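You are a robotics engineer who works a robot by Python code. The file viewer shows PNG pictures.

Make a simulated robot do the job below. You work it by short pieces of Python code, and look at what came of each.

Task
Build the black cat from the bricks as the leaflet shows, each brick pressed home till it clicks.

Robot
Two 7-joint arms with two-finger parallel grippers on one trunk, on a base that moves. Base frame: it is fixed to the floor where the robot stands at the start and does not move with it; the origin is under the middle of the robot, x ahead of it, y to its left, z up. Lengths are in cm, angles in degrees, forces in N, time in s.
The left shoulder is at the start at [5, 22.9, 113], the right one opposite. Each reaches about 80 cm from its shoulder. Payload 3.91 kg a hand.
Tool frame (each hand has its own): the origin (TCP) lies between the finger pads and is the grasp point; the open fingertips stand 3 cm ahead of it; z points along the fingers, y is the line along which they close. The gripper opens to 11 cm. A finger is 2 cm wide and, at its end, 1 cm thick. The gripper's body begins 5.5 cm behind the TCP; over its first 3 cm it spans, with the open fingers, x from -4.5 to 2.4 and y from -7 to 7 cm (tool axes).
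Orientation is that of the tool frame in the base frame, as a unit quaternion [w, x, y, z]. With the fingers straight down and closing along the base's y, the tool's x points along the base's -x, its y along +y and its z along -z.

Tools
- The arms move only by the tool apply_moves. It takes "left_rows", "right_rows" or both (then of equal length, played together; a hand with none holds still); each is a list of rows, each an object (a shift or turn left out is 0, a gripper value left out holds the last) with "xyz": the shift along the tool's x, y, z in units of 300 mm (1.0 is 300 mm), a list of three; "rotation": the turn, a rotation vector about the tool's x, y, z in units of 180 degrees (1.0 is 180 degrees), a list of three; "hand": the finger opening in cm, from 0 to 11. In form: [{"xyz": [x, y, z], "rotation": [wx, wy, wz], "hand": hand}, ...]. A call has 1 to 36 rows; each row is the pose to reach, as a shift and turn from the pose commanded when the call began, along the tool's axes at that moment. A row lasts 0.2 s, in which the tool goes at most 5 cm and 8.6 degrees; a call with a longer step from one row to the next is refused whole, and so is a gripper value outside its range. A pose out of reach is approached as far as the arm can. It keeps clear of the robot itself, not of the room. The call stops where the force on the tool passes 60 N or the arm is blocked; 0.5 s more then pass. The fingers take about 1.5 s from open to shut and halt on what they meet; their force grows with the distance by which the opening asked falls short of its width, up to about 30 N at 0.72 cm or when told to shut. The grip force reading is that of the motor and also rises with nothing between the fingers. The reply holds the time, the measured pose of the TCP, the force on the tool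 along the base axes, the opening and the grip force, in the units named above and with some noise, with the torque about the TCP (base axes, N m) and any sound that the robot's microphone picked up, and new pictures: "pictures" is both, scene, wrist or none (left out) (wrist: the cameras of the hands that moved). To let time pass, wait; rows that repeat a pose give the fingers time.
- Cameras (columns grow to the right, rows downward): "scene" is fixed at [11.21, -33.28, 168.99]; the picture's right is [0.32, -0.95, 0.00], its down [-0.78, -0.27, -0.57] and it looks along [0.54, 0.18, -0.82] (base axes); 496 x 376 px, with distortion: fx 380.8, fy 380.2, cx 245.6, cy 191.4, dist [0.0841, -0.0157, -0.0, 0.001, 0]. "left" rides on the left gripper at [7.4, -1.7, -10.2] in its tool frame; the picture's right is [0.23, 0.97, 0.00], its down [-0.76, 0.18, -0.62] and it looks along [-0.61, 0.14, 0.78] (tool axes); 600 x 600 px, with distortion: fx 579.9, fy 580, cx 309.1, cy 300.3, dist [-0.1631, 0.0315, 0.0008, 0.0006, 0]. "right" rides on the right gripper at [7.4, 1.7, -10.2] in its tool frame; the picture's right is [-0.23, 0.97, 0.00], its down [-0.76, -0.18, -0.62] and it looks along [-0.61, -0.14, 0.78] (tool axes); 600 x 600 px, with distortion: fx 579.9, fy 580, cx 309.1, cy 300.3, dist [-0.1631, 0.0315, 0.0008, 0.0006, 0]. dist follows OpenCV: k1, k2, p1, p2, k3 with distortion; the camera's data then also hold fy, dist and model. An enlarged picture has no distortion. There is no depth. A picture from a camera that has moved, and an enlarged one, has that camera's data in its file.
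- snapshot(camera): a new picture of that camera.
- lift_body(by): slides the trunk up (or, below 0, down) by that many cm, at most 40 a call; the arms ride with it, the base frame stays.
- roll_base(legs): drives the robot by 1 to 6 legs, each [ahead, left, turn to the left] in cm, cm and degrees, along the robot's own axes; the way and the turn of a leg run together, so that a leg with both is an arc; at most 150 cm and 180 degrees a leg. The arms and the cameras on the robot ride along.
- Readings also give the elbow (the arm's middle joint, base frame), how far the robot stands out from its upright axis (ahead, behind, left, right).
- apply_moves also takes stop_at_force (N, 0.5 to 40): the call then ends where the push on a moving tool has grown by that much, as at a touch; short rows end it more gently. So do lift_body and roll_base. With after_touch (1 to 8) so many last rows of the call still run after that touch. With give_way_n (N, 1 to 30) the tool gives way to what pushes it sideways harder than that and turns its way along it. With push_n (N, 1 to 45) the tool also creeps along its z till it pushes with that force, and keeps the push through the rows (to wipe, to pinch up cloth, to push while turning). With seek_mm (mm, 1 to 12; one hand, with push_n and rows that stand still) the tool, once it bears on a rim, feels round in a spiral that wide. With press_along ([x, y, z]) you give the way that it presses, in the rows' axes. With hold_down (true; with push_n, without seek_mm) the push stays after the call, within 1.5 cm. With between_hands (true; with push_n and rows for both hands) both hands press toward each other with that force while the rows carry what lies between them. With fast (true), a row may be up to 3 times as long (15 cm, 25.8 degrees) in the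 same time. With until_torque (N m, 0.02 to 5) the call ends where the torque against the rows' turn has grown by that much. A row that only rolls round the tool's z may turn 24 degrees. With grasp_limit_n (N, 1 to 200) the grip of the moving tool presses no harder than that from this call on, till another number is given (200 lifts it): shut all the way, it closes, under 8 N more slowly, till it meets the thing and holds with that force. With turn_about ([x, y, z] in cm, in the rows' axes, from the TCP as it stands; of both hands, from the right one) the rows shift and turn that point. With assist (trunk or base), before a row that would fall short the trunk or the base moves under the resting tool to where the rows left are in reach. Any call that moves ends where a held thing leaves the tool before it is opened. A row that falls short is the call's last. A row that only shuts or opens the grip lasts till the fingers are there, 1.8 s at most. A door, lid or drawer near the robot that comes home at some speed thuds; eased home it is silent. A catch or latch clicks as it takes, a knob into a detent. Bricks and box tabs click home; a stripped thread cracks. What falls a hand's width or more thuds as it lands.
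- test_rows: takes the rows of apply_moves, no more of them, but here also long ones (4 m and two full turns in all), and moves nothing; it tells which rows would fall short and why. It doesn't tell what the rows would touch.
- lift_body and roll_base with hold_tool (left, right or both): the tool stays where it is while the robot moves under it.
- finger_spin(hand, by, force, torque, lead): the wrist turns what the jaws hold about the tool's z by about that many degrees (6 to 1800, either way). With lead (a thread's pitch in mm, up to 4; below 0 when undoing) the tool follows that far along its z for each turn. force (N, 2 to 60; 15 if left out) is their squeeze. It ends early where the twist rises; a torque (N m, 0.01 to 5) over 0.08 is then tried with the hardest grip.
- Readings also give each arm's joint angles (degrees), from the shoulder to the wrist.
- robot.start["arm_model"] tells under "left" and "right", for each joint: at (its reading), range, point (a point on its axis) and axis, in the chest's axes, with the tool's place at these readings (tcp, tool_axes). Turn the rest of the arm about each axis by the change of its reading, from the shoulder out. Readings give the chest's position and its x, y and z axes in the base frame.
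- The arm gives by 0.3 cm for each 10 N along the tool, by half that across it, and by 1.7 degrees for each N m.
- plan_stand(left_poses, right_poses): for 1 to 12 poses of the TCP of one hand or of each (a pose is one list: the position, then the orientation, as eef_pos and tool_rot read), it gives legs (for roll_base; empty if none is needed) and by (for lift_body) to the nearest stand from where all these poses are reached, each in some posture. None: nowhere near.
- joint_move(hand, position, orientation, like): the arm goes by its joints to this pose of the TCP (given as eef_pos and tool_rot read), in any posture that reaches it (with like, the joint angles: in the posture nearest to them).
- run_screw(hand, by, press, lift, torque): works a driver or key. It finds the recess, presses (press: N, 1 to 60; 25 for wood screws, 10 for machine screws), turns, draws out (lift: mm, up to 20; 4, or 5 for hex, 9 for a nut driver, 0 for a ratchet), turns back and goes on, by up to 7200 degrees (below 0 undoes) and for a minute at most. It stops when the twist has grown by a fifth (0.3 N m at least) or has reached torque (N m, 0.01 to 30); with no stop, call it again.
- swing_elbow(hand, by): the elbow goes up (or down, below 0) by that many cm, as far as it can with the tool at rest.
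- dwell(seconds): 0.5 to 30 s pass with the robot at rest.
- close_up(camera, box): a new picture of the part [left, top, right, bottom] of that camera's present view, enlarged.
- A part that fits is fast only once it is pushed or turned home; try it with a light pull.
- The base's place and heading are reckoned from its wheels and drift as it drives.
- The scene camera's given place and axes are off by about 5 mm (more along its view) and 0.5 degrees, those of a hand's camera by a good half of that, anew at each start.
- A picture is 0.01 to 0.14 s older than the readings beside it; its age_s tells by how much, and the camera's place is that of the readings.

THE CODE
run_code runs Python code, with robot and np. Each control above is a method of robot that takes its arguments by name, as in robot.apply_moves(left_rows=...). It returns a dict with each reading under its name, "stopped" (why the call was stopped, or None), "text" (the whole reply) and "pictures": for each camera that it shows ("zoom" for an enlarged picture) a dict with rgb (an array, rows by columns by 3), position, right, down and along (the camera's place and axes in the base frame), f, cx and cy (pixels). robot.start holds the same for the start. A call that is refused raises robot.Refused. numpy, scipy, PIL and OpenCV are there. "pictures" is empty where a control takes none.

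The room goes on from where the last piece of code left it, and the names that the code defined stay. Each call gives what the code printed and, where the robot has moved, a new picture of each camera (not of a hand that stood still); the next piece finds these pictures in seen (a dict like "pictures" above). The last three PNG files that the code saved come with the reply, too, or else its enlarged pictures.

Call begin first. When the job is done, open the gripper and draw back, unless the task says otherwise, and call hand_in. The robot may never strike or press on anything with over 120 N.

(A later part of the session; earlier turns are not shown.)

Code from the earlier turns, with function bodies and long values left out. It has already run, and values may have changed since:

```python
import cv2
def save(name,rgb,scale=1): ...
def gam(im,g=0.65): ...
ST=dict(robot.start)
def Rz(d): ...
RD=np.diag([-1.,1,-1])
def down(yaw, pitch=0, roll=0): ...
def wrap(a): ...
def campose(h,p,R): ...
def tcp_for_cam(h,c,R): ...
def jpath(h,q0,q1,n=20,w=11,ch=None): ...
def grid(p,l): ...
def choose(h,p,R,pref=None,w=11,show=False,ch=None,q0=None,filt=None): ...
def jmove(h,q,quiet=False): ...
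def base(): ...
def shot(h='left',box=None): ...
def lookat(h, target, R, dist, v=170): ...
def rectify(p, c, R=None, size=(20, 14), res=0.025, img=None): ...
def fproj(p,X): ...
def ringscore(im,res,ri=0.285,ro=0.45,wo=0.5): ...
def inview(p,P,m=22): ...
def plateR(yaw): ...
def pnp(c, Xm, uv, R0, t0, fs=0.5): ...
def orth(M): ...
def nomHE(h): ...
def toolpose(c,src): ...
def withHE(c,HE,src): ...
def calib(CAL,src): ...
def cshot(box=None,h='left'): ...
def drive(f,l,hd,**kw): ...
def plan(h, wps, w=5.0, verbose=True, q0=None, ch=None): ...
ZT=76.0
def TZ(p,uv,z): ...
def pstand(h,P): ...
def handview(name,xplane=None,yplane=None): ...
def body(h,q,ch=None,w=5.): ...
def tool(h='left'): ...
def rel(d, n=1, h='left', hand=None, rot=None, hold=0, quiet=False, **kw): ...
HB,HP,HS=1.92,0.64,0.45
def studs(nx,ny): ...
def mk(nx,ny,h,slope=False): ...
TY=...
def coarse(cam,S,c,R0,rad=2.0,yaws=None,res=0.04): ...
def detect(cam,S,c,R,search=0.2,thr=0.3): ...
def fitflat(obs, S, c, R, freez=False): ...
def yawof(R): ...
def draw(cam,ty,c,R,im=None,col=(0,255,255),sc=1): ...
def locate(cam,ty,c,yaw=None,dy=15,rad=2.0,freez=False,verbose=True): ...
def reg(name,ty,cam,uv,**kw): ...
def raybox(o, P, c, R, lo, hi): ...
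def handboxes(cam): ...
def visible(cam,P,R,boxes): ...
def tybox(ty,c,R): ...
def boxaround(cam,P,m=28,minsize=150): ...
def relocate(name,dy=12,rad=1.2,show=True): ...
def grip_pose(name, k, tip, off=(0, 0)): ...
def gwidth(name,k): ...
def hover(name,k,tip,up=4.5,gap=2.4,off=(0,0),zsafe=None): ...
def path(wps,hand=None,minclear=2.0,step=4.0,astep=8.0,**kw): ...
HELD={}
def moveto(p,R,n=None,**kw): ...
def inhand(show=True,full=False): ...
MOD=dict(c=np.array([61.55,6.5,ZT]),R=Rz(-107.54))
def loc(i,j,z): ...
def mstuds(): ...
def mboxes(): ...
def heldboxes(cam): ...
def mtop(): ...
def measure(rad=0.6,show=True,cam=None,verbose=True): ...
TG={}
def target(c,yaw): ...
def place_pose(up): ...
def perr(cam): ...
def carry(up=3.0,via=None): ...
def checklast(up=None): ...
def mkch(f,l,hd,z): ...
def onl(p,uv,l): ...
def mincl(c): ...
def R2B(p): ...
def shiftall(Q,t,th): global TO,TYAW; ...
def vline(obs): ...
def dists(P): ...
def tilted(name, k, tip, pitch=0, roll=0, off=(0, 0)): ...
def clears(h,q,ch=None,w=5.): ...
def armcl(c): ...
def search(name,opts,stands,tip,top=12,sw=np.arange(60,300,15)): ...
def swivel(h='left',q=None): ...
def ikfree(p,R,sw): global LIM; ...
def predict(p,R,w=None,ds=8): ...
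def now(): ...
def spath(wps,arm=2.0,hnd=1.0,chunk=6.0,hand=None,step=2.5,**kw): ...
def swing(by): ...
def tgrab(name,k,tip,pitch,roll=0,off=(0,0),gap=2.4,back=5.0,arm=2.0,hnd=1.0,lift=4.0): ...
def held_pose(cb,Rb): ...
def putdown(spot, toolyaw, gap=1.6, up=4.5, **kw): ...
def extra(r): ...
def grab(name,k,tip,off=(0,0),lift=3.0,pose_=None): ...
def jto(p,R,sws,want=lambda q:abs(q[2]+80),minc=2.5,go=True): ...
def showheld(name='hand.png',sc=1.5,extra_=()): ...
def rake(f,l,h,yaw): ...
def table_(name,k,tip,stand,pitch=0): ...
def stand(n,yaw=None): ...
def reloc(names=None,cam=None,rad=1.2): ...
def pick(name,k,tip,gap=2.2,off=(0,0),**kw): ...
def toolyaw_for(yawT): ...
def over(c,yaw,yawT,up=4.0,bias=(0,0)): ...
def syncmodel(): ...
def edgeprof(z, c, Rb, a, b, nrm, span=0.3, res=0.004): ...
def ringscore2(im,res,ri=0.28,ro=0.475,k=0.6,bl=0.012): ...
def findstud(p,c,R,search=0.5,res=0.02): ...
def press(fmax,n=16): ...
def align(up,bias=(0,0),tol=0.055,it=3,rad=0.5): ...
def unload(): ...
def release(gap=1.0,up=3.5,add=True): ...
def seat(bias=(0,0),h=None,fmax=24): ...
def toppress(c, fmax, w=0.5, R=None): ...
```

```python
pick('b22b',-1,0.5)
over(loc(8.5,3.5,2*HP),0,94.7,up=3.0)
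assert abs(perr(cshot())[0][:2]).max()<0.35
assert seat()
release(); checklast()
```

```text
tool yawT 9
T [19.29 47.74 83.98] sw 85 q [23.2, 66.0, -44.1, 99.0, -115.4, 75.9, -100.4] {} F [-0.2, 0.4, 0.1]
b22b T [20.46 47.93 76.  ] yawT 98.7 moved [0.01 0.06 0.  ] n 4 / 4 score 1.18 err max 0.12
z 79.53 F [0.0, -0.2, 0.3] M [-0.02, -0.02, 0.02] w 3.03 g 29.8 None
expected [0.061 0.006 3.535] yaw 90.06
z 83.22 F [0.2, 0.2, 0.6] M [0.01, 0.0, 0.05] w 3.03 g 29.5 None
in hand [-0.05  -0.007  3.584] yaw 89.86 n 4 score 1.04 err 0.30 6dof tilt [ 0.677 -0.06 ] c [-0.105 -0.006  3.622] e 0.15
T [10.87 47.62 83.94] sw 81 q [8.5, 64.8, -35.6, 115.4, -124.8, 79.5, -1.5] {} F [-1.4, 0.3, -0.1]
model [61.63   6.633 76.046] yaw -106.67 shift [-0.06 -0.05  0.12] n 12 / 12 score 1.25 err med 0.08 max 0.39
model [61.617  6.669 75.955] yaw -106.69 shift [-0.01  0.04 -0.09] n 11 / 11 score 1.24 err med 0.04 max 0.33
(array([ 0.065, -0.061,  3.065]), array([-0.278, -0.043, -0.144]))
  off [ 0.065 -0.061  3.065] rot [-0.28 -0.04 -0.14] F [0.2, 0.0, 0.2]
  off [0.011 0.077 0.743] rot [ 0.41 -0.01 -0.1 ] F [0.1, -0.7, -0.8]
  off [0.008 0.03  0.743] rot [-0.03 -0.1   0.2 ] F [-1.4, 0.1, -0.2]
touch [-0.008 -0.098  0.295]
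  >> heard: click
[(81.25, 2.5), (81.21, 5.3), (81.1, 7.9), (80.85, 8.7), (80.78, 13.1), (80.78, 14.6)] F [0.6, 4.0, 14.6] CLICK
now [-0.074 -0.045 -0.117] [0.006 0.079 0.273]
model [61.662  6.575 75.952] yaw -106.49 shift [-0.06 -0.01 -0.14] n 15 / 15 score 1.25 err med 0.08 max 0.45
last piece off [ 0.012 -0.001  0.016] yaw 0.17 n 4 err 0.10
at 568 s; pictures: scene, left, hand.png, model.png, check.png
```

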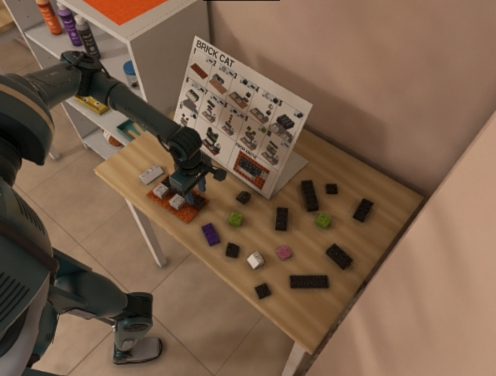

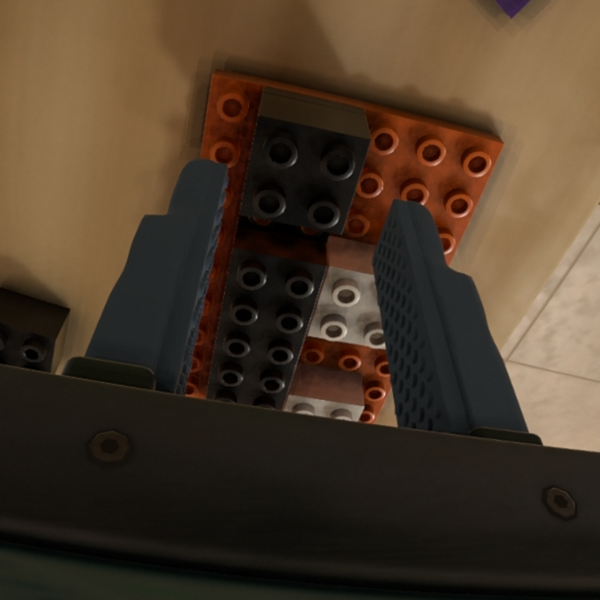

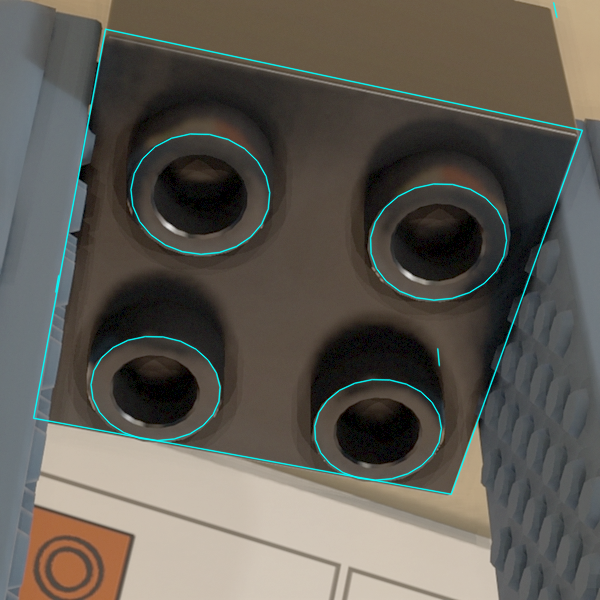

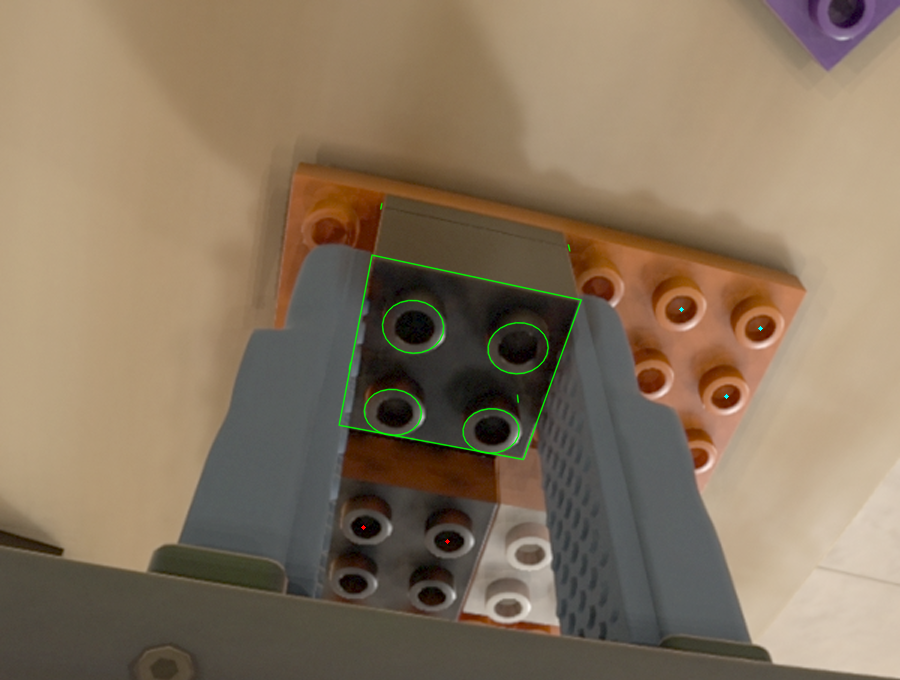

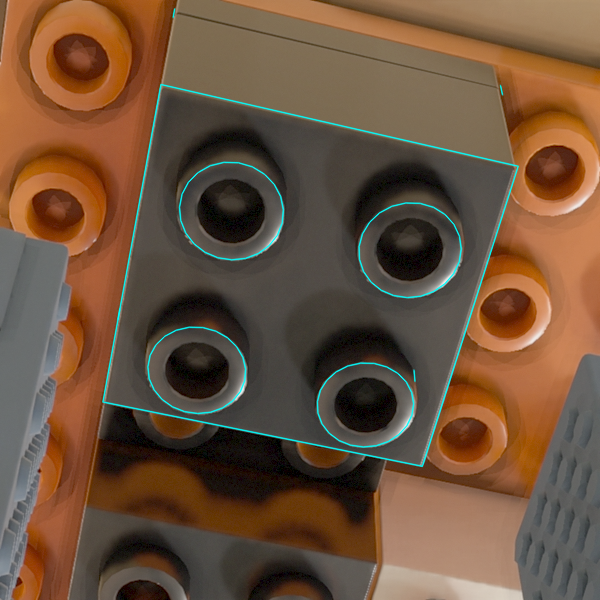

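```python
def measure(rad=0.6,show=True,cam=None,verbose=True):
    cam=cam or cshot(); S=mstuds(); c,R=MOD['c'],MOD['R']
    def vis(c,R): return S[visible(cam,c+S@R.T,R,handboxes(cam)+heldboxes(cam)+mboxes())]
    V=vis(c,R); assert len(V)>=4,len(V)
    res=0.04; n=int(rad/res); acc=0
    for z in np.unique(V[:,2].round(2)):
        im,xs,ys=rectify(cam,c+R[:,2]*z,R,size=(18+2*rad,12+2*rad),res=res); sc=cv2.dilate(ringscore(im,res),np.ones((3,3)))
        for a,b,_ in V[np.abs(V[:,2]-z)<.02]:
            i=len(xs)//2+int(round(a/res)); j=len(ys)//2+int(round(b/res)); acc=acc+sc[j-n:j+n+1,i-n:i+n+1]
    j,i=np.unravel_index(acc.argmax(),acc.shape); c=c+R@[(i-n)*res,(j-n)*res,0]
    for sr in (0.3,0.12):
        V=vis(c,R); I,U,sc=detect(cam,V,c,R,sr,0.45); c,R,e=fitflat([(cam,I,U)],V,c,R,freez=len(I)>=4)
    if verbose or len(I)<6: print('model',c,'yaw %.2f'%yawof(R),'shift',(c-MOD['c']).round(2),'n',len(I),'/',len(V),'score %.2f err med %.2f max %.2f'%(sc.mean(),np.median(e),e.max()))
    assert abs(c[2]-ZT)<0.35 and len(I)>=0.7*len(V),(c,len(I),len(V))
    MOD['shift']=c-MOD['c']; MOD['c'],MOD['R']=c,R
    if show:
        im=cv2.resize(gam(cam['rgb'],.55),None,fx=1.5,fy=1.5,interpolation=cv2.INTER_CUBIC)
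        for u,ee in zip(fproj(cam,c+V[I]@R.T),e): cv2.circle(im,tuple(((u+.5)*1.5).astype(int)),2,(0,255,255) if ee<.8 else (255,0,0),-1)
        if TG: draw(cam,TY[TG['ty']],c+R@TG['c'],R@Rz(TG['yaw']),im,(0,255,0),1.5)
        save('model.png',im[:680])
    return cam
def over(c,yaw,yawT,up=4.0,bias=(0,0)):
    target(c,yaw); toolyaw_for(yawT); c0=MOD['c'].copy()
    p0,R0=tool(); p,R=place_pose(up); p=p+MOD['R']@[bias[0],bias[1],0]; zs=max(p0[2],p[2],mtop()+HELD['c'][2]+1.5)
    spath([(np.r_[p0[:2],zs],R0),(np.r_[p[:2],zs],R)],chunk=12,step=4)
    if zs-p[2]>0.3:
        measure(rad=0.7); p,R=place_pose(up); p=p+MOD['R']@[bias[0],bias[1],0]; moveto(np.r_[p[:2],zs],R,quiet=True); r=moveto(p,R,quiet=True,stop_at_force=3); assert not r['stopped']
    cam=measure(rad=0.6); print(perr(cam)); assert np.linalg.norm(MOD['c']-c0)<0.55
pick('b22a',-1,0.5)
over(loc(8.5,3.5,2*HP+HB),0,94.7,up=3.0)
assert seat()
release(); checklast()
```

```text
tool yawT -4
T [18.66 59.2  83.9 ] sw 114 q [3.4, 87.5, -41.0, 104.6, -104.0, 54.7, -118.8] {} F [0.3, 0.8, 0.0]
b22a T [19.57 59.2  76.  ] yawT 85.7 moved [-0.04  0.08  0.  ] n 4 / 4 score 1.17 err max 0.11
z 79.60 F [0.8, 0.2, -0.3] M [0.0, -0.02, -0.02] w 3.05 g 29.7 None
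expected [-0.067  0.074  3.602] yaw 89.69
z 83.10 F [0.3, 0.4, -0.1] M [0.01, -0.03, 0.04] w 3.05 g 30.1 None
in hand [-0.153 -0.011  3.681] yaw 89.75 n 4 score 1.05 err 0.16 6dof tilt [0.655 0.01 ] c [-0.191 -0.009  3.706] e 0.03
T [10.82 47.41 85.79] sw 82 q [10.5, 66.9, -35.7, 117.5, -121.4, 80.8, 0.4] {} F [-0.1, 0.5, -0.3]
model [61.661  6.551 75.934] yaw -106.47 shift [-0.   -0.02 -0.02] n 11 / 11 score 1.22 err med 0.10 max 0.31
(array([ 0.037, -0.204,  2.996]), array([-0.143,  0.014,  0.565]))
  off [ 0.037 -0.204  2.997] rot [-0.14  0.01  0.57] F [-0.1, 0.5, -0.3]
  off [-0.039 -0.058  0.814] rot [ 0.11 -0.44 -0.12] F [0.1, -0.6, 0.2]
  off [0.051 0.01  0.838] rot [-0.3   0.08 -0.11] F [0.3, -0.4, 0.1]
touch [-0.016 -0.001  0.283]
  >> heard: click
[(83.14, 2.7), (83.16, 7.0), (83.06, 8.2), (82.84, 9.9), (82.83, 11.6)] F [1.0, 2.2, 11.6] CLICK
now [-0.009 -0.005 -0.033] [-0.153  0.126 -0.08 ]
model [61.783  6.563 75.993] yaw -106.53 shift [ 0.1  -0.06 -0.03] n 19 / 19 score 1.25 err med 0.10 max 0.27
last piece off [0.018 0.    0.022] yaw 0.07 n 4 err 0.08
at 594 s; pictures: scene, left, hand.png, model.png, check.png
```

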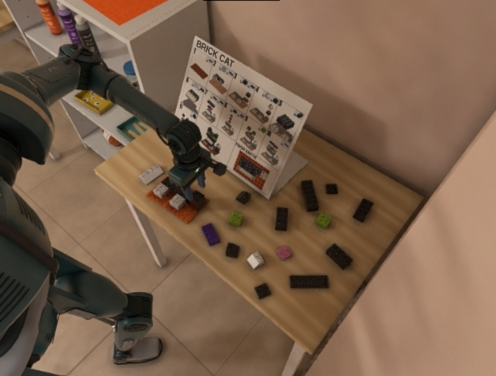

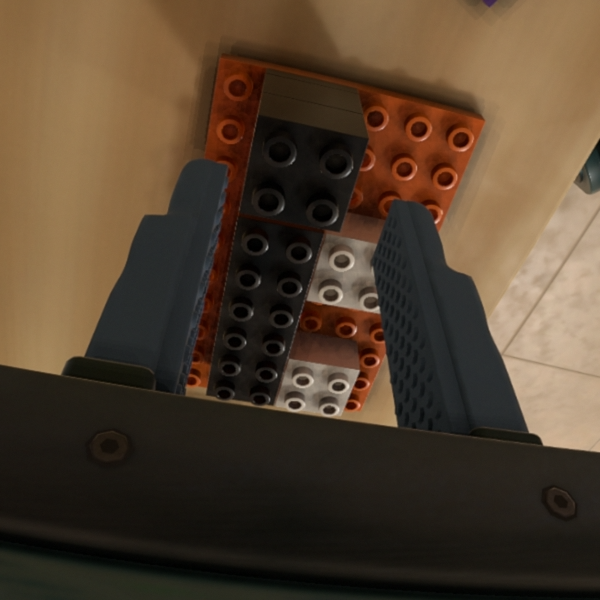

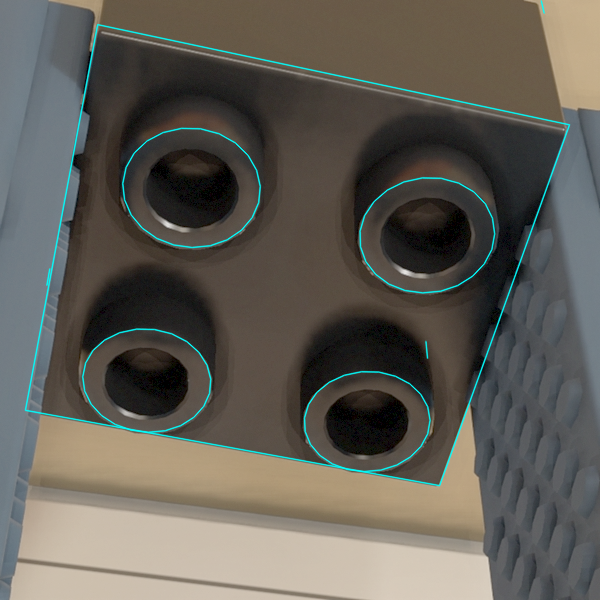

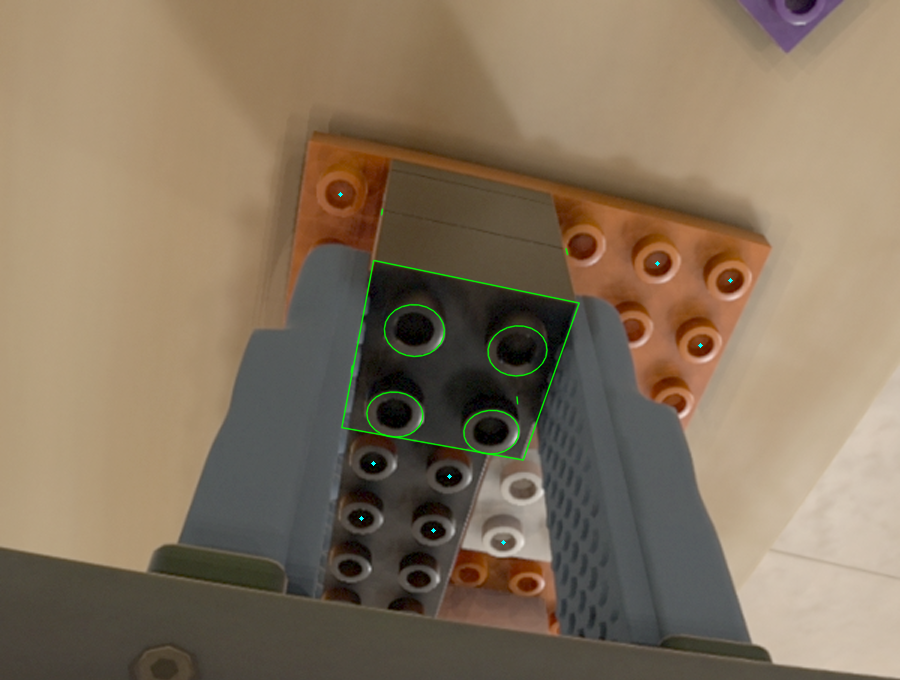

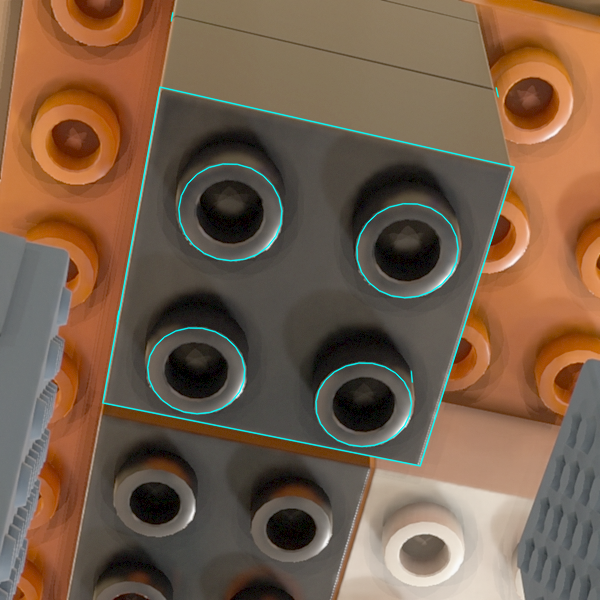

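```python
def inhand(show=True):
    t=TY[HELD['ty']]; cam=cshot(); p,R=cam['tool']; c=p+R@HELD['c']; Rb=R@HELD['R']
    z=cshot(boxaround(cam,c+t['S']@Rb.T,55)); p,R=z['tool']
    S=t['S'][visible(z,c+t['S']@Rb.T,Rb,handboxes(z))] if len(t['S'])>4 else t['S']
    c,Rb,s=coarse(z,S,c,Rb,0.5,np.arange(-5,5.1,1.))
    I,U,sc=detect(z,S,c,Rb); assert len(I)>=2; c,Rb,e=fitflat([(z,I,U)],S,c,Rb,freez=True)
    msg=''
    if len(I)>=4 and not t['slope']:
        R6,c6,e6=pnp(z,S[I]-[0,0,S[0,2]],U,Rb,c+Rb[:,2]*S[0,2],fs=2); c6=c6-R6[:,2]*S[0,2]
        msg='6dof tilt %s c %s e %.2f'%((R.T@R6[:,2])[:2]*57.3,R.T@(c6-p),e6.max()*580/z['f'])
    HELD['c'],HELD['R']=R.T@(c-p),R.T@Rb
    print('in hand',HELD['c'],'yaw %.2f'%yawof(RD@HELD['R']),'n',len(I),'score %.2f err %.2f'%(sc.mean(),e.max()),msg)
    if show: save('hand.png',draw(z,t,c,Rb))
pick('ws22',1,0.35)
over(loc(8.5,3.5,2*HP+2*HB),90,94.7,up=3.0)
```

```text
tool yawT -15
T [ 7.99 24.19 83.86] sw 64 q [47.9, 29.2, -65.5, 85.2, -125.9, 87.7, -101.0] {} F [-0.9, -0.1, -0.3]
ws22 T [ 8.72 24.13 76.  ] yawT -105.0 moved [-0.12  0.27  0.  ] n 2 / 2 score 1.11 err max 0.04
z 79.40 F [-0.5, 0.1, -0.3] M [0.0, -0.01, -0.02] w 3.07 g 29.7 None
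expected [0.125 0.071 3.4  ] yaw -89.78
z 82.86 F [-0.7, 0.6, 0.8] M [-0.03, -0.03, -0.02] w 3.07 g 29.5 None
in hand [-0.042  0.007  3.511] yaw -90.10 n 2 score 0.90 err 0.00 
T [10.97 47.82 87.57] sw 83 q [11.6, 69.2, -35.0, 119.4, -118.8, 82.0, 0.4] {} F [-0.3, 1.0, -0.5]
model [61.721  6.491 75.985] yaw -106.49 shift [-0.06 -0.07 -0.01] n 15 / 15 score 1.21 err med 0.12 max 0.37
(array([-0.26 , -0.083,  3.011]), array([-0.22 ,  0.042,  0.28 ]))
at 612 s; pictures: scene, left, loc.png, hand.png, model.png
```

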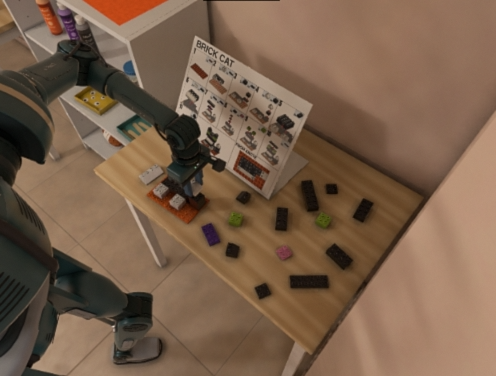

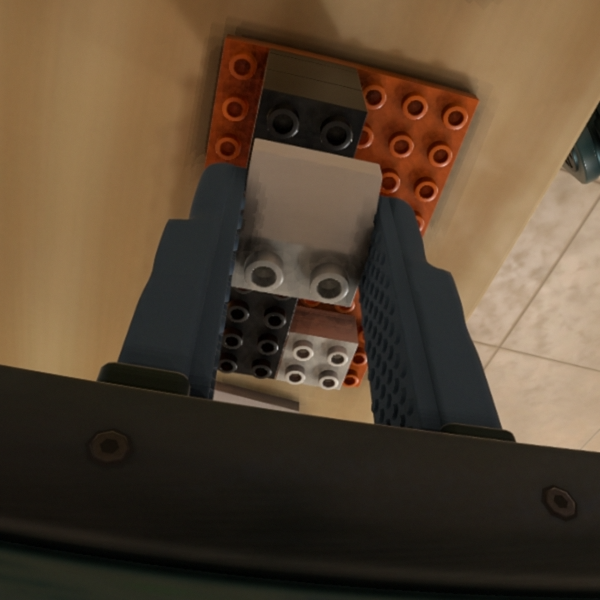

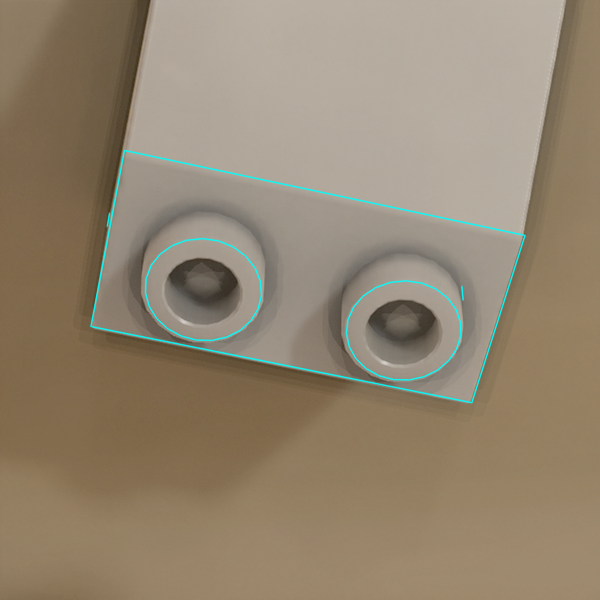

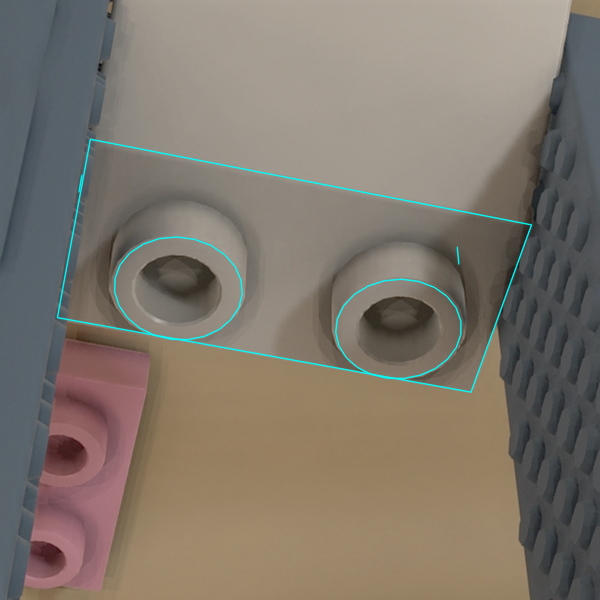

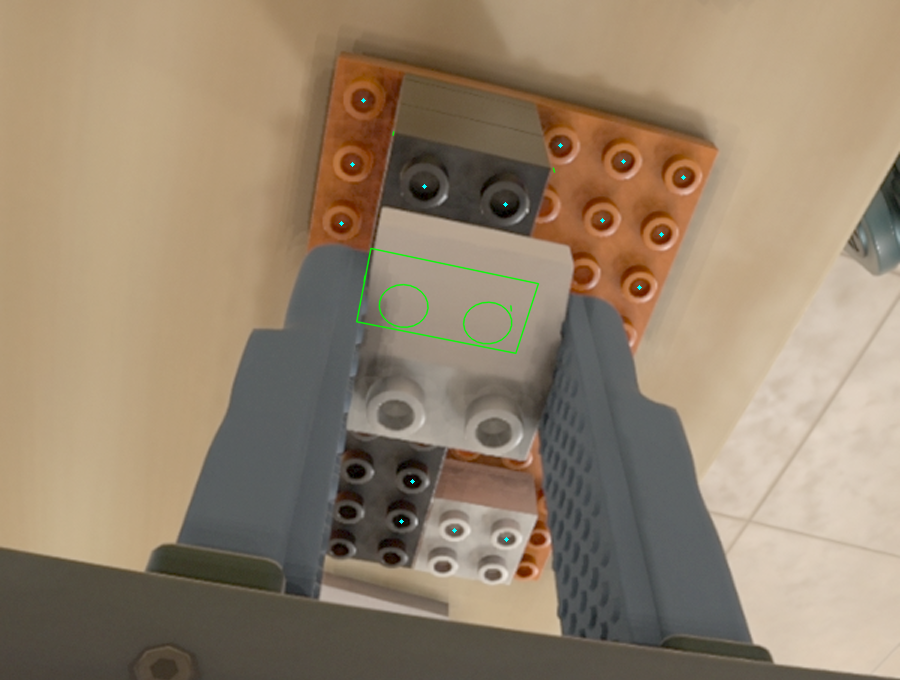

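```python
assert seat()
release(); checklast()
pick('b24a',0,0.7)
over(loc(2.5,2.5,HP+HB),90,4.7,up=3.0)
```

```text
off [-0.261 -0.084  3.01 ] rot [-0.22  0.04  0.27] F [-0.3, 1.0, -0.5]
  off [0.012 0.063 0.761] rot [-0.25  0.16  0.07] F [0.2, 0.0, 0.2]
  off [0.017 0.044 0.769] rot [-0.22  0.16  0.06] F [-0.8, -0.4, -0.3]
touch [ 0.065 -0.004  0.319]
[(84.9, 5.8), (84.91, 9.5), (84.9, 14.5), (84.91, 18.8), (84.91, 21.7), (84.9, 25.3)] F [0.3, 4.7, 25.3] no click
now [0.074 0.006 0.304] [0.069 0.109 0.063]
Traceback (most recent call last):
  File "code103", line 1, in <module>
    assert seat()
           ~~~~^^
AssertionError
at 619 s; pictures: scene, left, model.png
```

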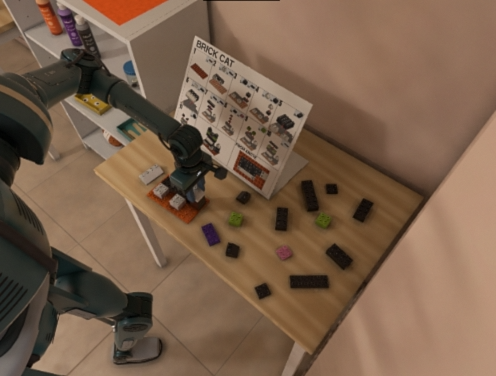

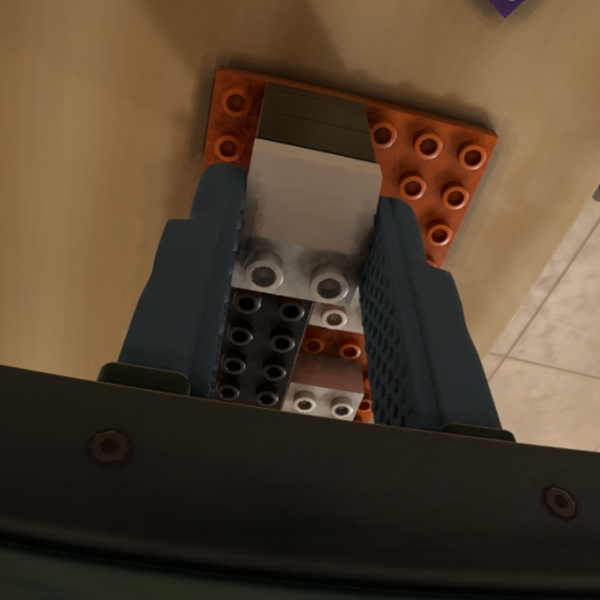

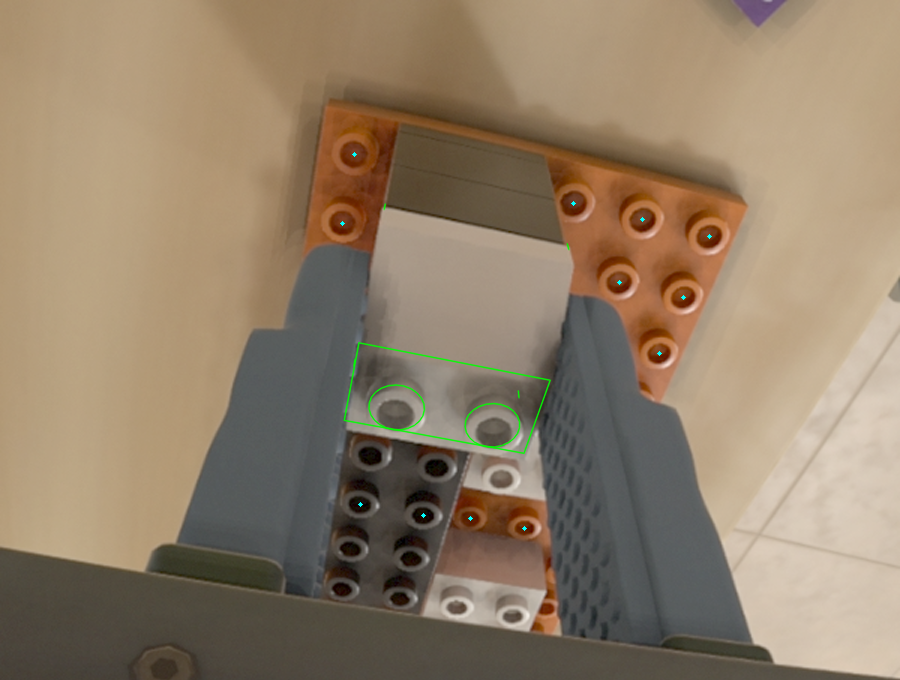

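```python
unload(); rel([0,0,0.45],2,quiet=True); inhand(); align(0.75,(-0.04,0),tol=0.04)
print(press(20))
```

```text
in hand [-0.021  0.005  3.475] yaw -89.93 n 2 score 1.05 err 0.00 
  off [0.054 0.016 0.724] rot [0.09 0.02 0.23] F [-1.3, -1.1, -0.2]
  off [0.059 0.02  0.731] rot [0.12 0.01 0.24] F [1.2, -0.7, -0.3]
  off [0.061 0.013 0.716] rot [0.11 0.01 0.23] F [-0.2, 0.2, 0.2]
  off [-0.089  0.034  0.61 ] rot [ 0.13 -0.02 -0.24] F [0.0, 0.7, 0.9]
touch [0.003 0.099 0.364]
  >> heard: click
[(84.88, 2.2), (84.73, 6.9), (84.72, 9.3), (84.5, 7.9), (84.49, 12.6), (84.46, 16.5)] F [1.4, 4.4, 16.5] CLICK
now [-0.037 -0.006 -0.078] [ 0.063 -0.067 -0.262]
True
at 627 s; pictures: scene, left, hand.png, model.png
```

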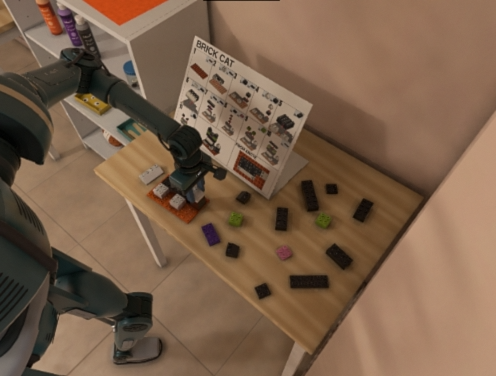

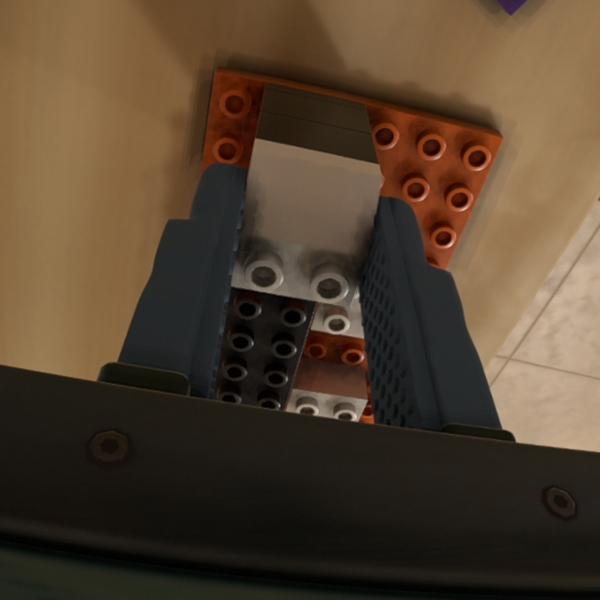

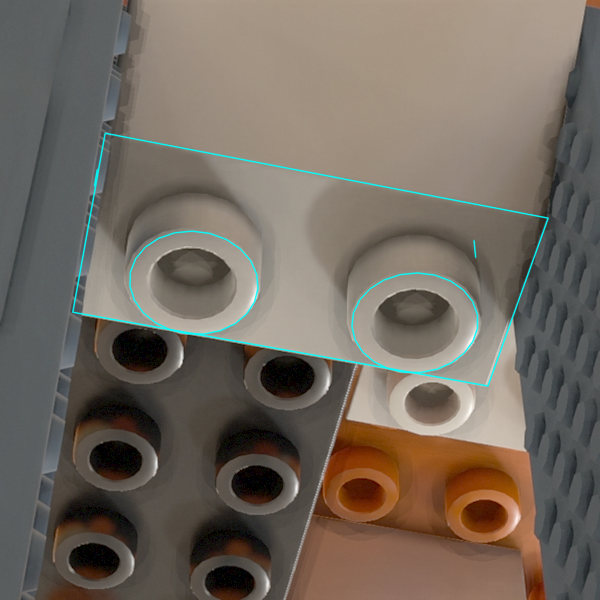

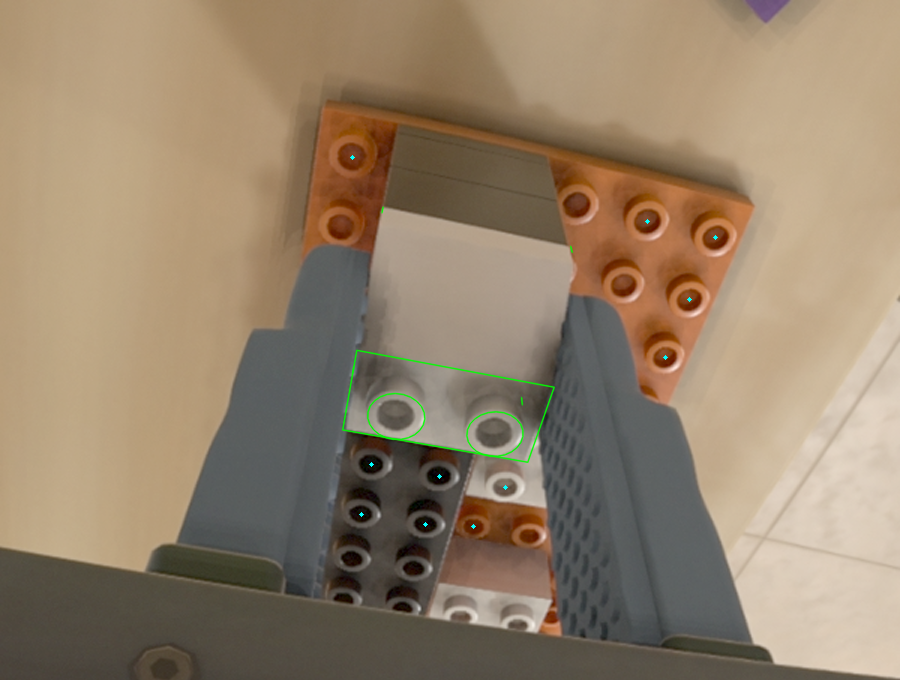

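```python
def press(fmax,n=18,tol=0.085):
    for tr in range(3):
        r=rel([0,0,-0.8],8,stop_at_force=3,quiet=True); cam=measure(rad=0.3,verbose=False); d,rv=perr(cam); print('touch',d.round(3),rv.round(2)); click='click' in r['text']
        if np.abs(d[:2]).max()<tol or d[2]<0.22 or click or tr==2: break
        rel([0,0,0.4],2,quiet=True); align(0.7,tol=0.045,it=2)
    log=[]
    for k in range(n):
        if click: break
        r=rel([0,0,-0.18],1,hold=1,quiet=True); log.append((round(float(tool()[0][2]),2),r['left_force'][2])); click='click' in r['text']
        if r['stopped'] or r['left_force'][2]>fmax: break
    if click and ST['left_force'][2]<38:
        r=rel([0,0,-0.15],1,hold=1,quiet=True); log.append((round(float(tool()[0][2]),2),r['left_force'][2]))
    print(log,'F',ST['left_force'],'CLICK' if click else 'no click')
    cam=measure(rad=0.3,verbose=False); print('now',*perr(cam)); return click
release(); checklast()
pick('b24a',0,0.7)
over(loc(2.5,2.5,HP+HB),90,4.7,up=3.0)
```

```text
model [61.677  6.587 76.021] yaw -106.53 shift [-0.03 -0.03  0.04] n 23 / 23 score 1.24 err med 0.12 max 0.30
last piece off [0.001 0.002 0.   ] yaw -0.23 n 2 err 0.01
tool yawT 35
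T [22.12 25.98 84.19] sw 62 q [52.4, 28.8, -56.0, 59.9, -124.7, 84.4, -76.8] {} F [-0.3, 0.1, -0.7]
b24a T [22.94 26.65 76.  ] yawT 34.8 moved [ 0.01 -0.02  0.  ] n 8 / 8 score 1.19 err max 0.16
z 79.70 F [0.0, 0.0, -0.6] M [0.02, 0.01, -0.03] w 3.06 g 30.7 None
expected [ 0.176 -0.066  3.698] yaw -0.16
z 83.28 F [-0.4, 0.6, 0.2] M [0.06, 0.0, 0.02] w 3.06 g 30.3 None
in hand [ 0.152 -0.025  3.681] yaw 0.32 n 8 score 1.16 err 0.42 6dof tilt [0.385 0.266] c [ 0.115 -0.017  3.718] e 0.29
T [ 8.81 57.04 88.5 ] sw 117 q [14.1, 95.8, -55.0, 129.0, -114.0, 55.7, -87.2] {} F [-0.7, -0.2, -0.3]
model [61.765  6.598 76.06 ] yaw -106.43 shift [0.09 0.01 0.04] n 23 / 23 score 1.09 err med 0.16 max 0.59
model [61.651  6.697 76.113] yaw -106.52 shift [-0.11  0.1   0.05] n 20 / 20 score 1.10 err med 0.18 max 0.52
(array([0.058, 0.061, 2.939]), array([-0.387, -0.156,  0.002]))
at 645 s; pictures: scene, left, loc.png, hand.png, model.png
```

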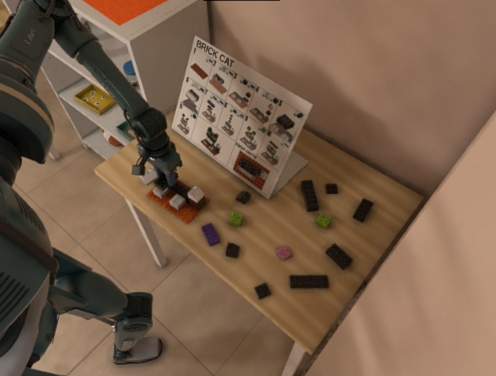

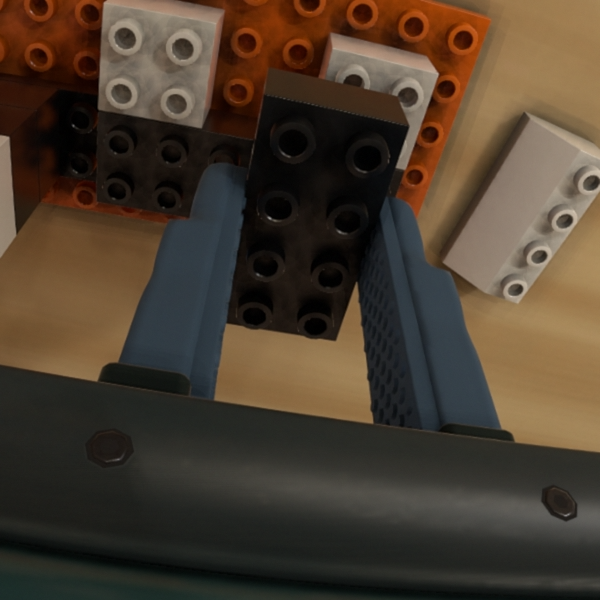

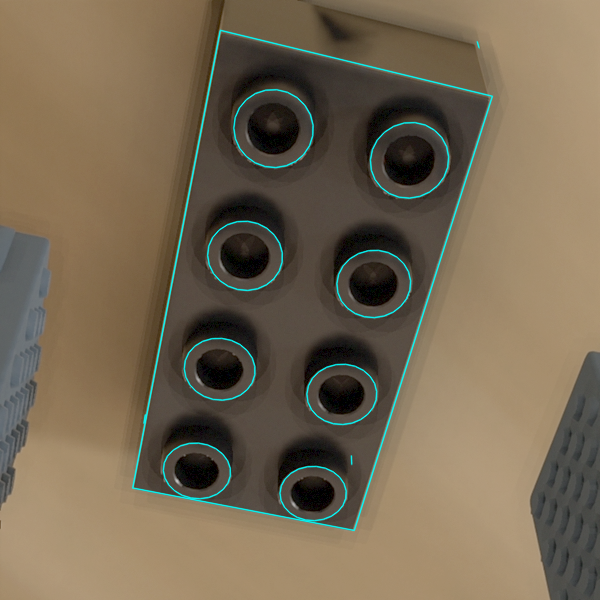

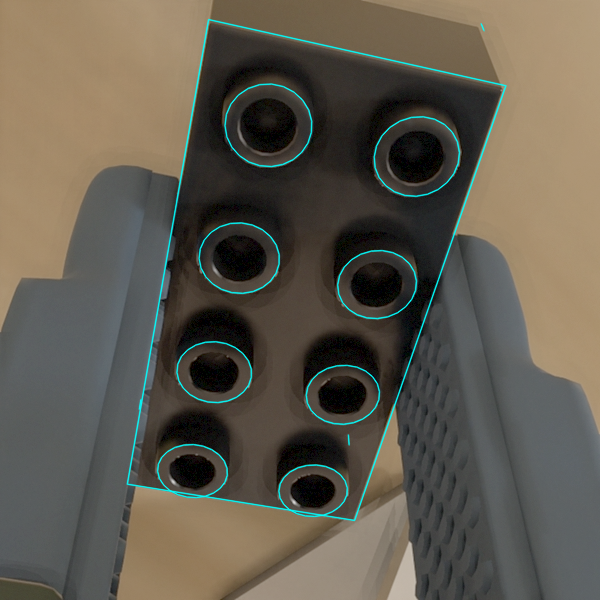

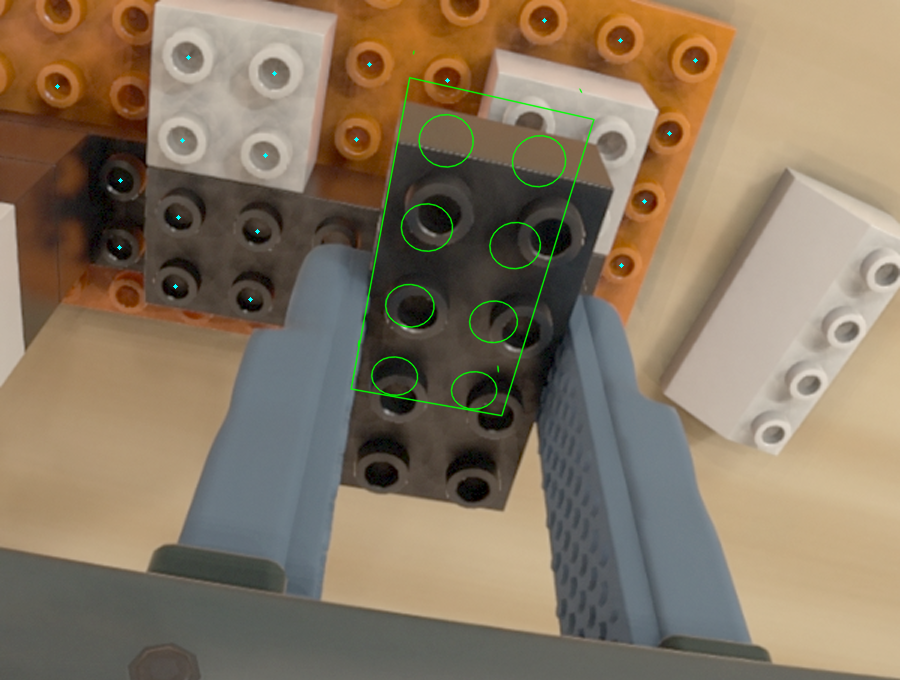

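```python
assert seat(fmax=30)
release(); checklast()
stand('R',0); reloc()
pick('b24c',-1,0.5)
stand('B',94.7); syncmodel()
over(loc(4.5,2.5,HP+HB),90,94.7,up=3.4,bias=(0.15,0))
```

```text
off [0.058 0.06  2.941] rot [-0.39 -0.16  0.01] F [0.2, 0.3, -1.0]
  off [0.002 0.178 0.883] rot [-0.29 -0.24 -0.06] F [-1.2, -0.1, -0.8]
  off [0.063 0.059 0.874] rot [ 0.08  0.06 -0.01] F [0.3, 0.1, -0.3]
  off [-0.063  0.131  0.989] rot [ 0.09  0.1  -0.03] F [0.4, -0.5, -0.1]
touch [0.009 0.149 0.433] [ 0.08  0.15 -0.02]
  off [0.038 0.058 0.778] rot [ 0.08  0.09 -0.03] F [-0.3, 0.3, -0.2]
  off [0.041 0.077 0.789] rot [ 0.14  0.1  -0.04] F [-0.6, -1.2, 0.1]
  off [-0.038  0.019  0.78 ] rot [ 0.08  0.07 -0.04] F [-0.5, -0.9, 0.4]
touch [0.003 0.005 0.33 ] [0.09 0.15 0.04]
  >> heard: click
[(82.58, 5.9), (82.57, 7.7), (82.54, 12.7), (82.45, 15.1), (82.29, 13.6), (82.27, 17.8)] F [0.4, 0.3, 17.8] CLICK
now [0.005 0.008 0.013] [0.259 0.065 0.001]
model [61.778  6.652 75.913] yaw -106.48 shift [ 0.04 -0.04 -0.16] n 14 / 14 score 1.11 err med 0.23 max 0.63
last piece off [0.006 0.006 0.016] yaw -0.03 n 8 err 0.22
T [ 7.19 51.77 92.51] sw 101 q [17.6, 88.4, -45.1, 134.0, -111.1, 71.6, -86.5] {} F [-0.3, -0.2, 0.1]
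base [-25.58   20.873 -45.045] None
greenA [-0.08 -0.1 ] 0.0 | slopeA [-0.08 -0.08] 0.4 => drift [-0.08 -0.09] turn 0.11
tool yawT -9
T [23.08  8.73 83.89] sw 68 q [36.0, 45.7, -53.9, 97.0, -125.3, 86.9, -103.5] {'rwall:arm': 5.1, 'rwall:hand': 2.6} F [0.3, 0.2, 0.9]
b24c T [24.01  8.68 76.  ] yawT 81.9 moved [-0.06  0.13  0.  ] n 8 / 8 score 1.17 err max 0.18
z 79.50 F [-0.1, 0.1, -0.1] M [0.01, 0.03, -0.03] w 6.24 g 29.5 None
expected [0.018 0.06  3.497] yaw 89.89
z 83.03 F [-1.0, 0.2, -1.0] M [-0.05, 0.0, 0.0] w 6.24 g 29.3 None
in hand [-0.057 -0.016  3.546] yaw 89.87 n 8 score 1.06 err 0.39 6dof tilt [ 0.377 -0.198] c [-0.081 -0.005  3.556] e 0.19
T [17.47 26.09 92.37] sw 101 q [1.4, 88.3, -29.3, 134.0, -111.4, 71.5, 7.8] {} F [0.0, 0.0, -0.2]
base [-36.19   47.825 -44.952] None
model [61.796  7.037 75.991] yaw -106.28 shift [0.13 0.48 0.08] n 17 / 17 score 1.12 err med 0.18 max 2.08
T [ 8.91 53.72 92.4 ] sw 107 q [0.4, 93.3, -30.3, 131.3, -108.2, 65.7, 4.5] {} F [-0.1, 0.5, 0.6]
model [61.863  7.072 76.086] yaw -106.30 shift [0.07 0.03 0.1 ] n 16 / 16 score 1.19 err med 0.17 max 0.49
model [61.809  7.04  76.033] yaw -106.30 shift [-0.05 -0.03 -0.05] n 12 / 12 score 1.19 err med 0.20 max 0.36
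(array([0.058, 0.087, 3.517]), array([-0.046, -0.094, -0.312]))
at 686 s; pictures: scene, right, left, loc.png, hand.png, model.png
```

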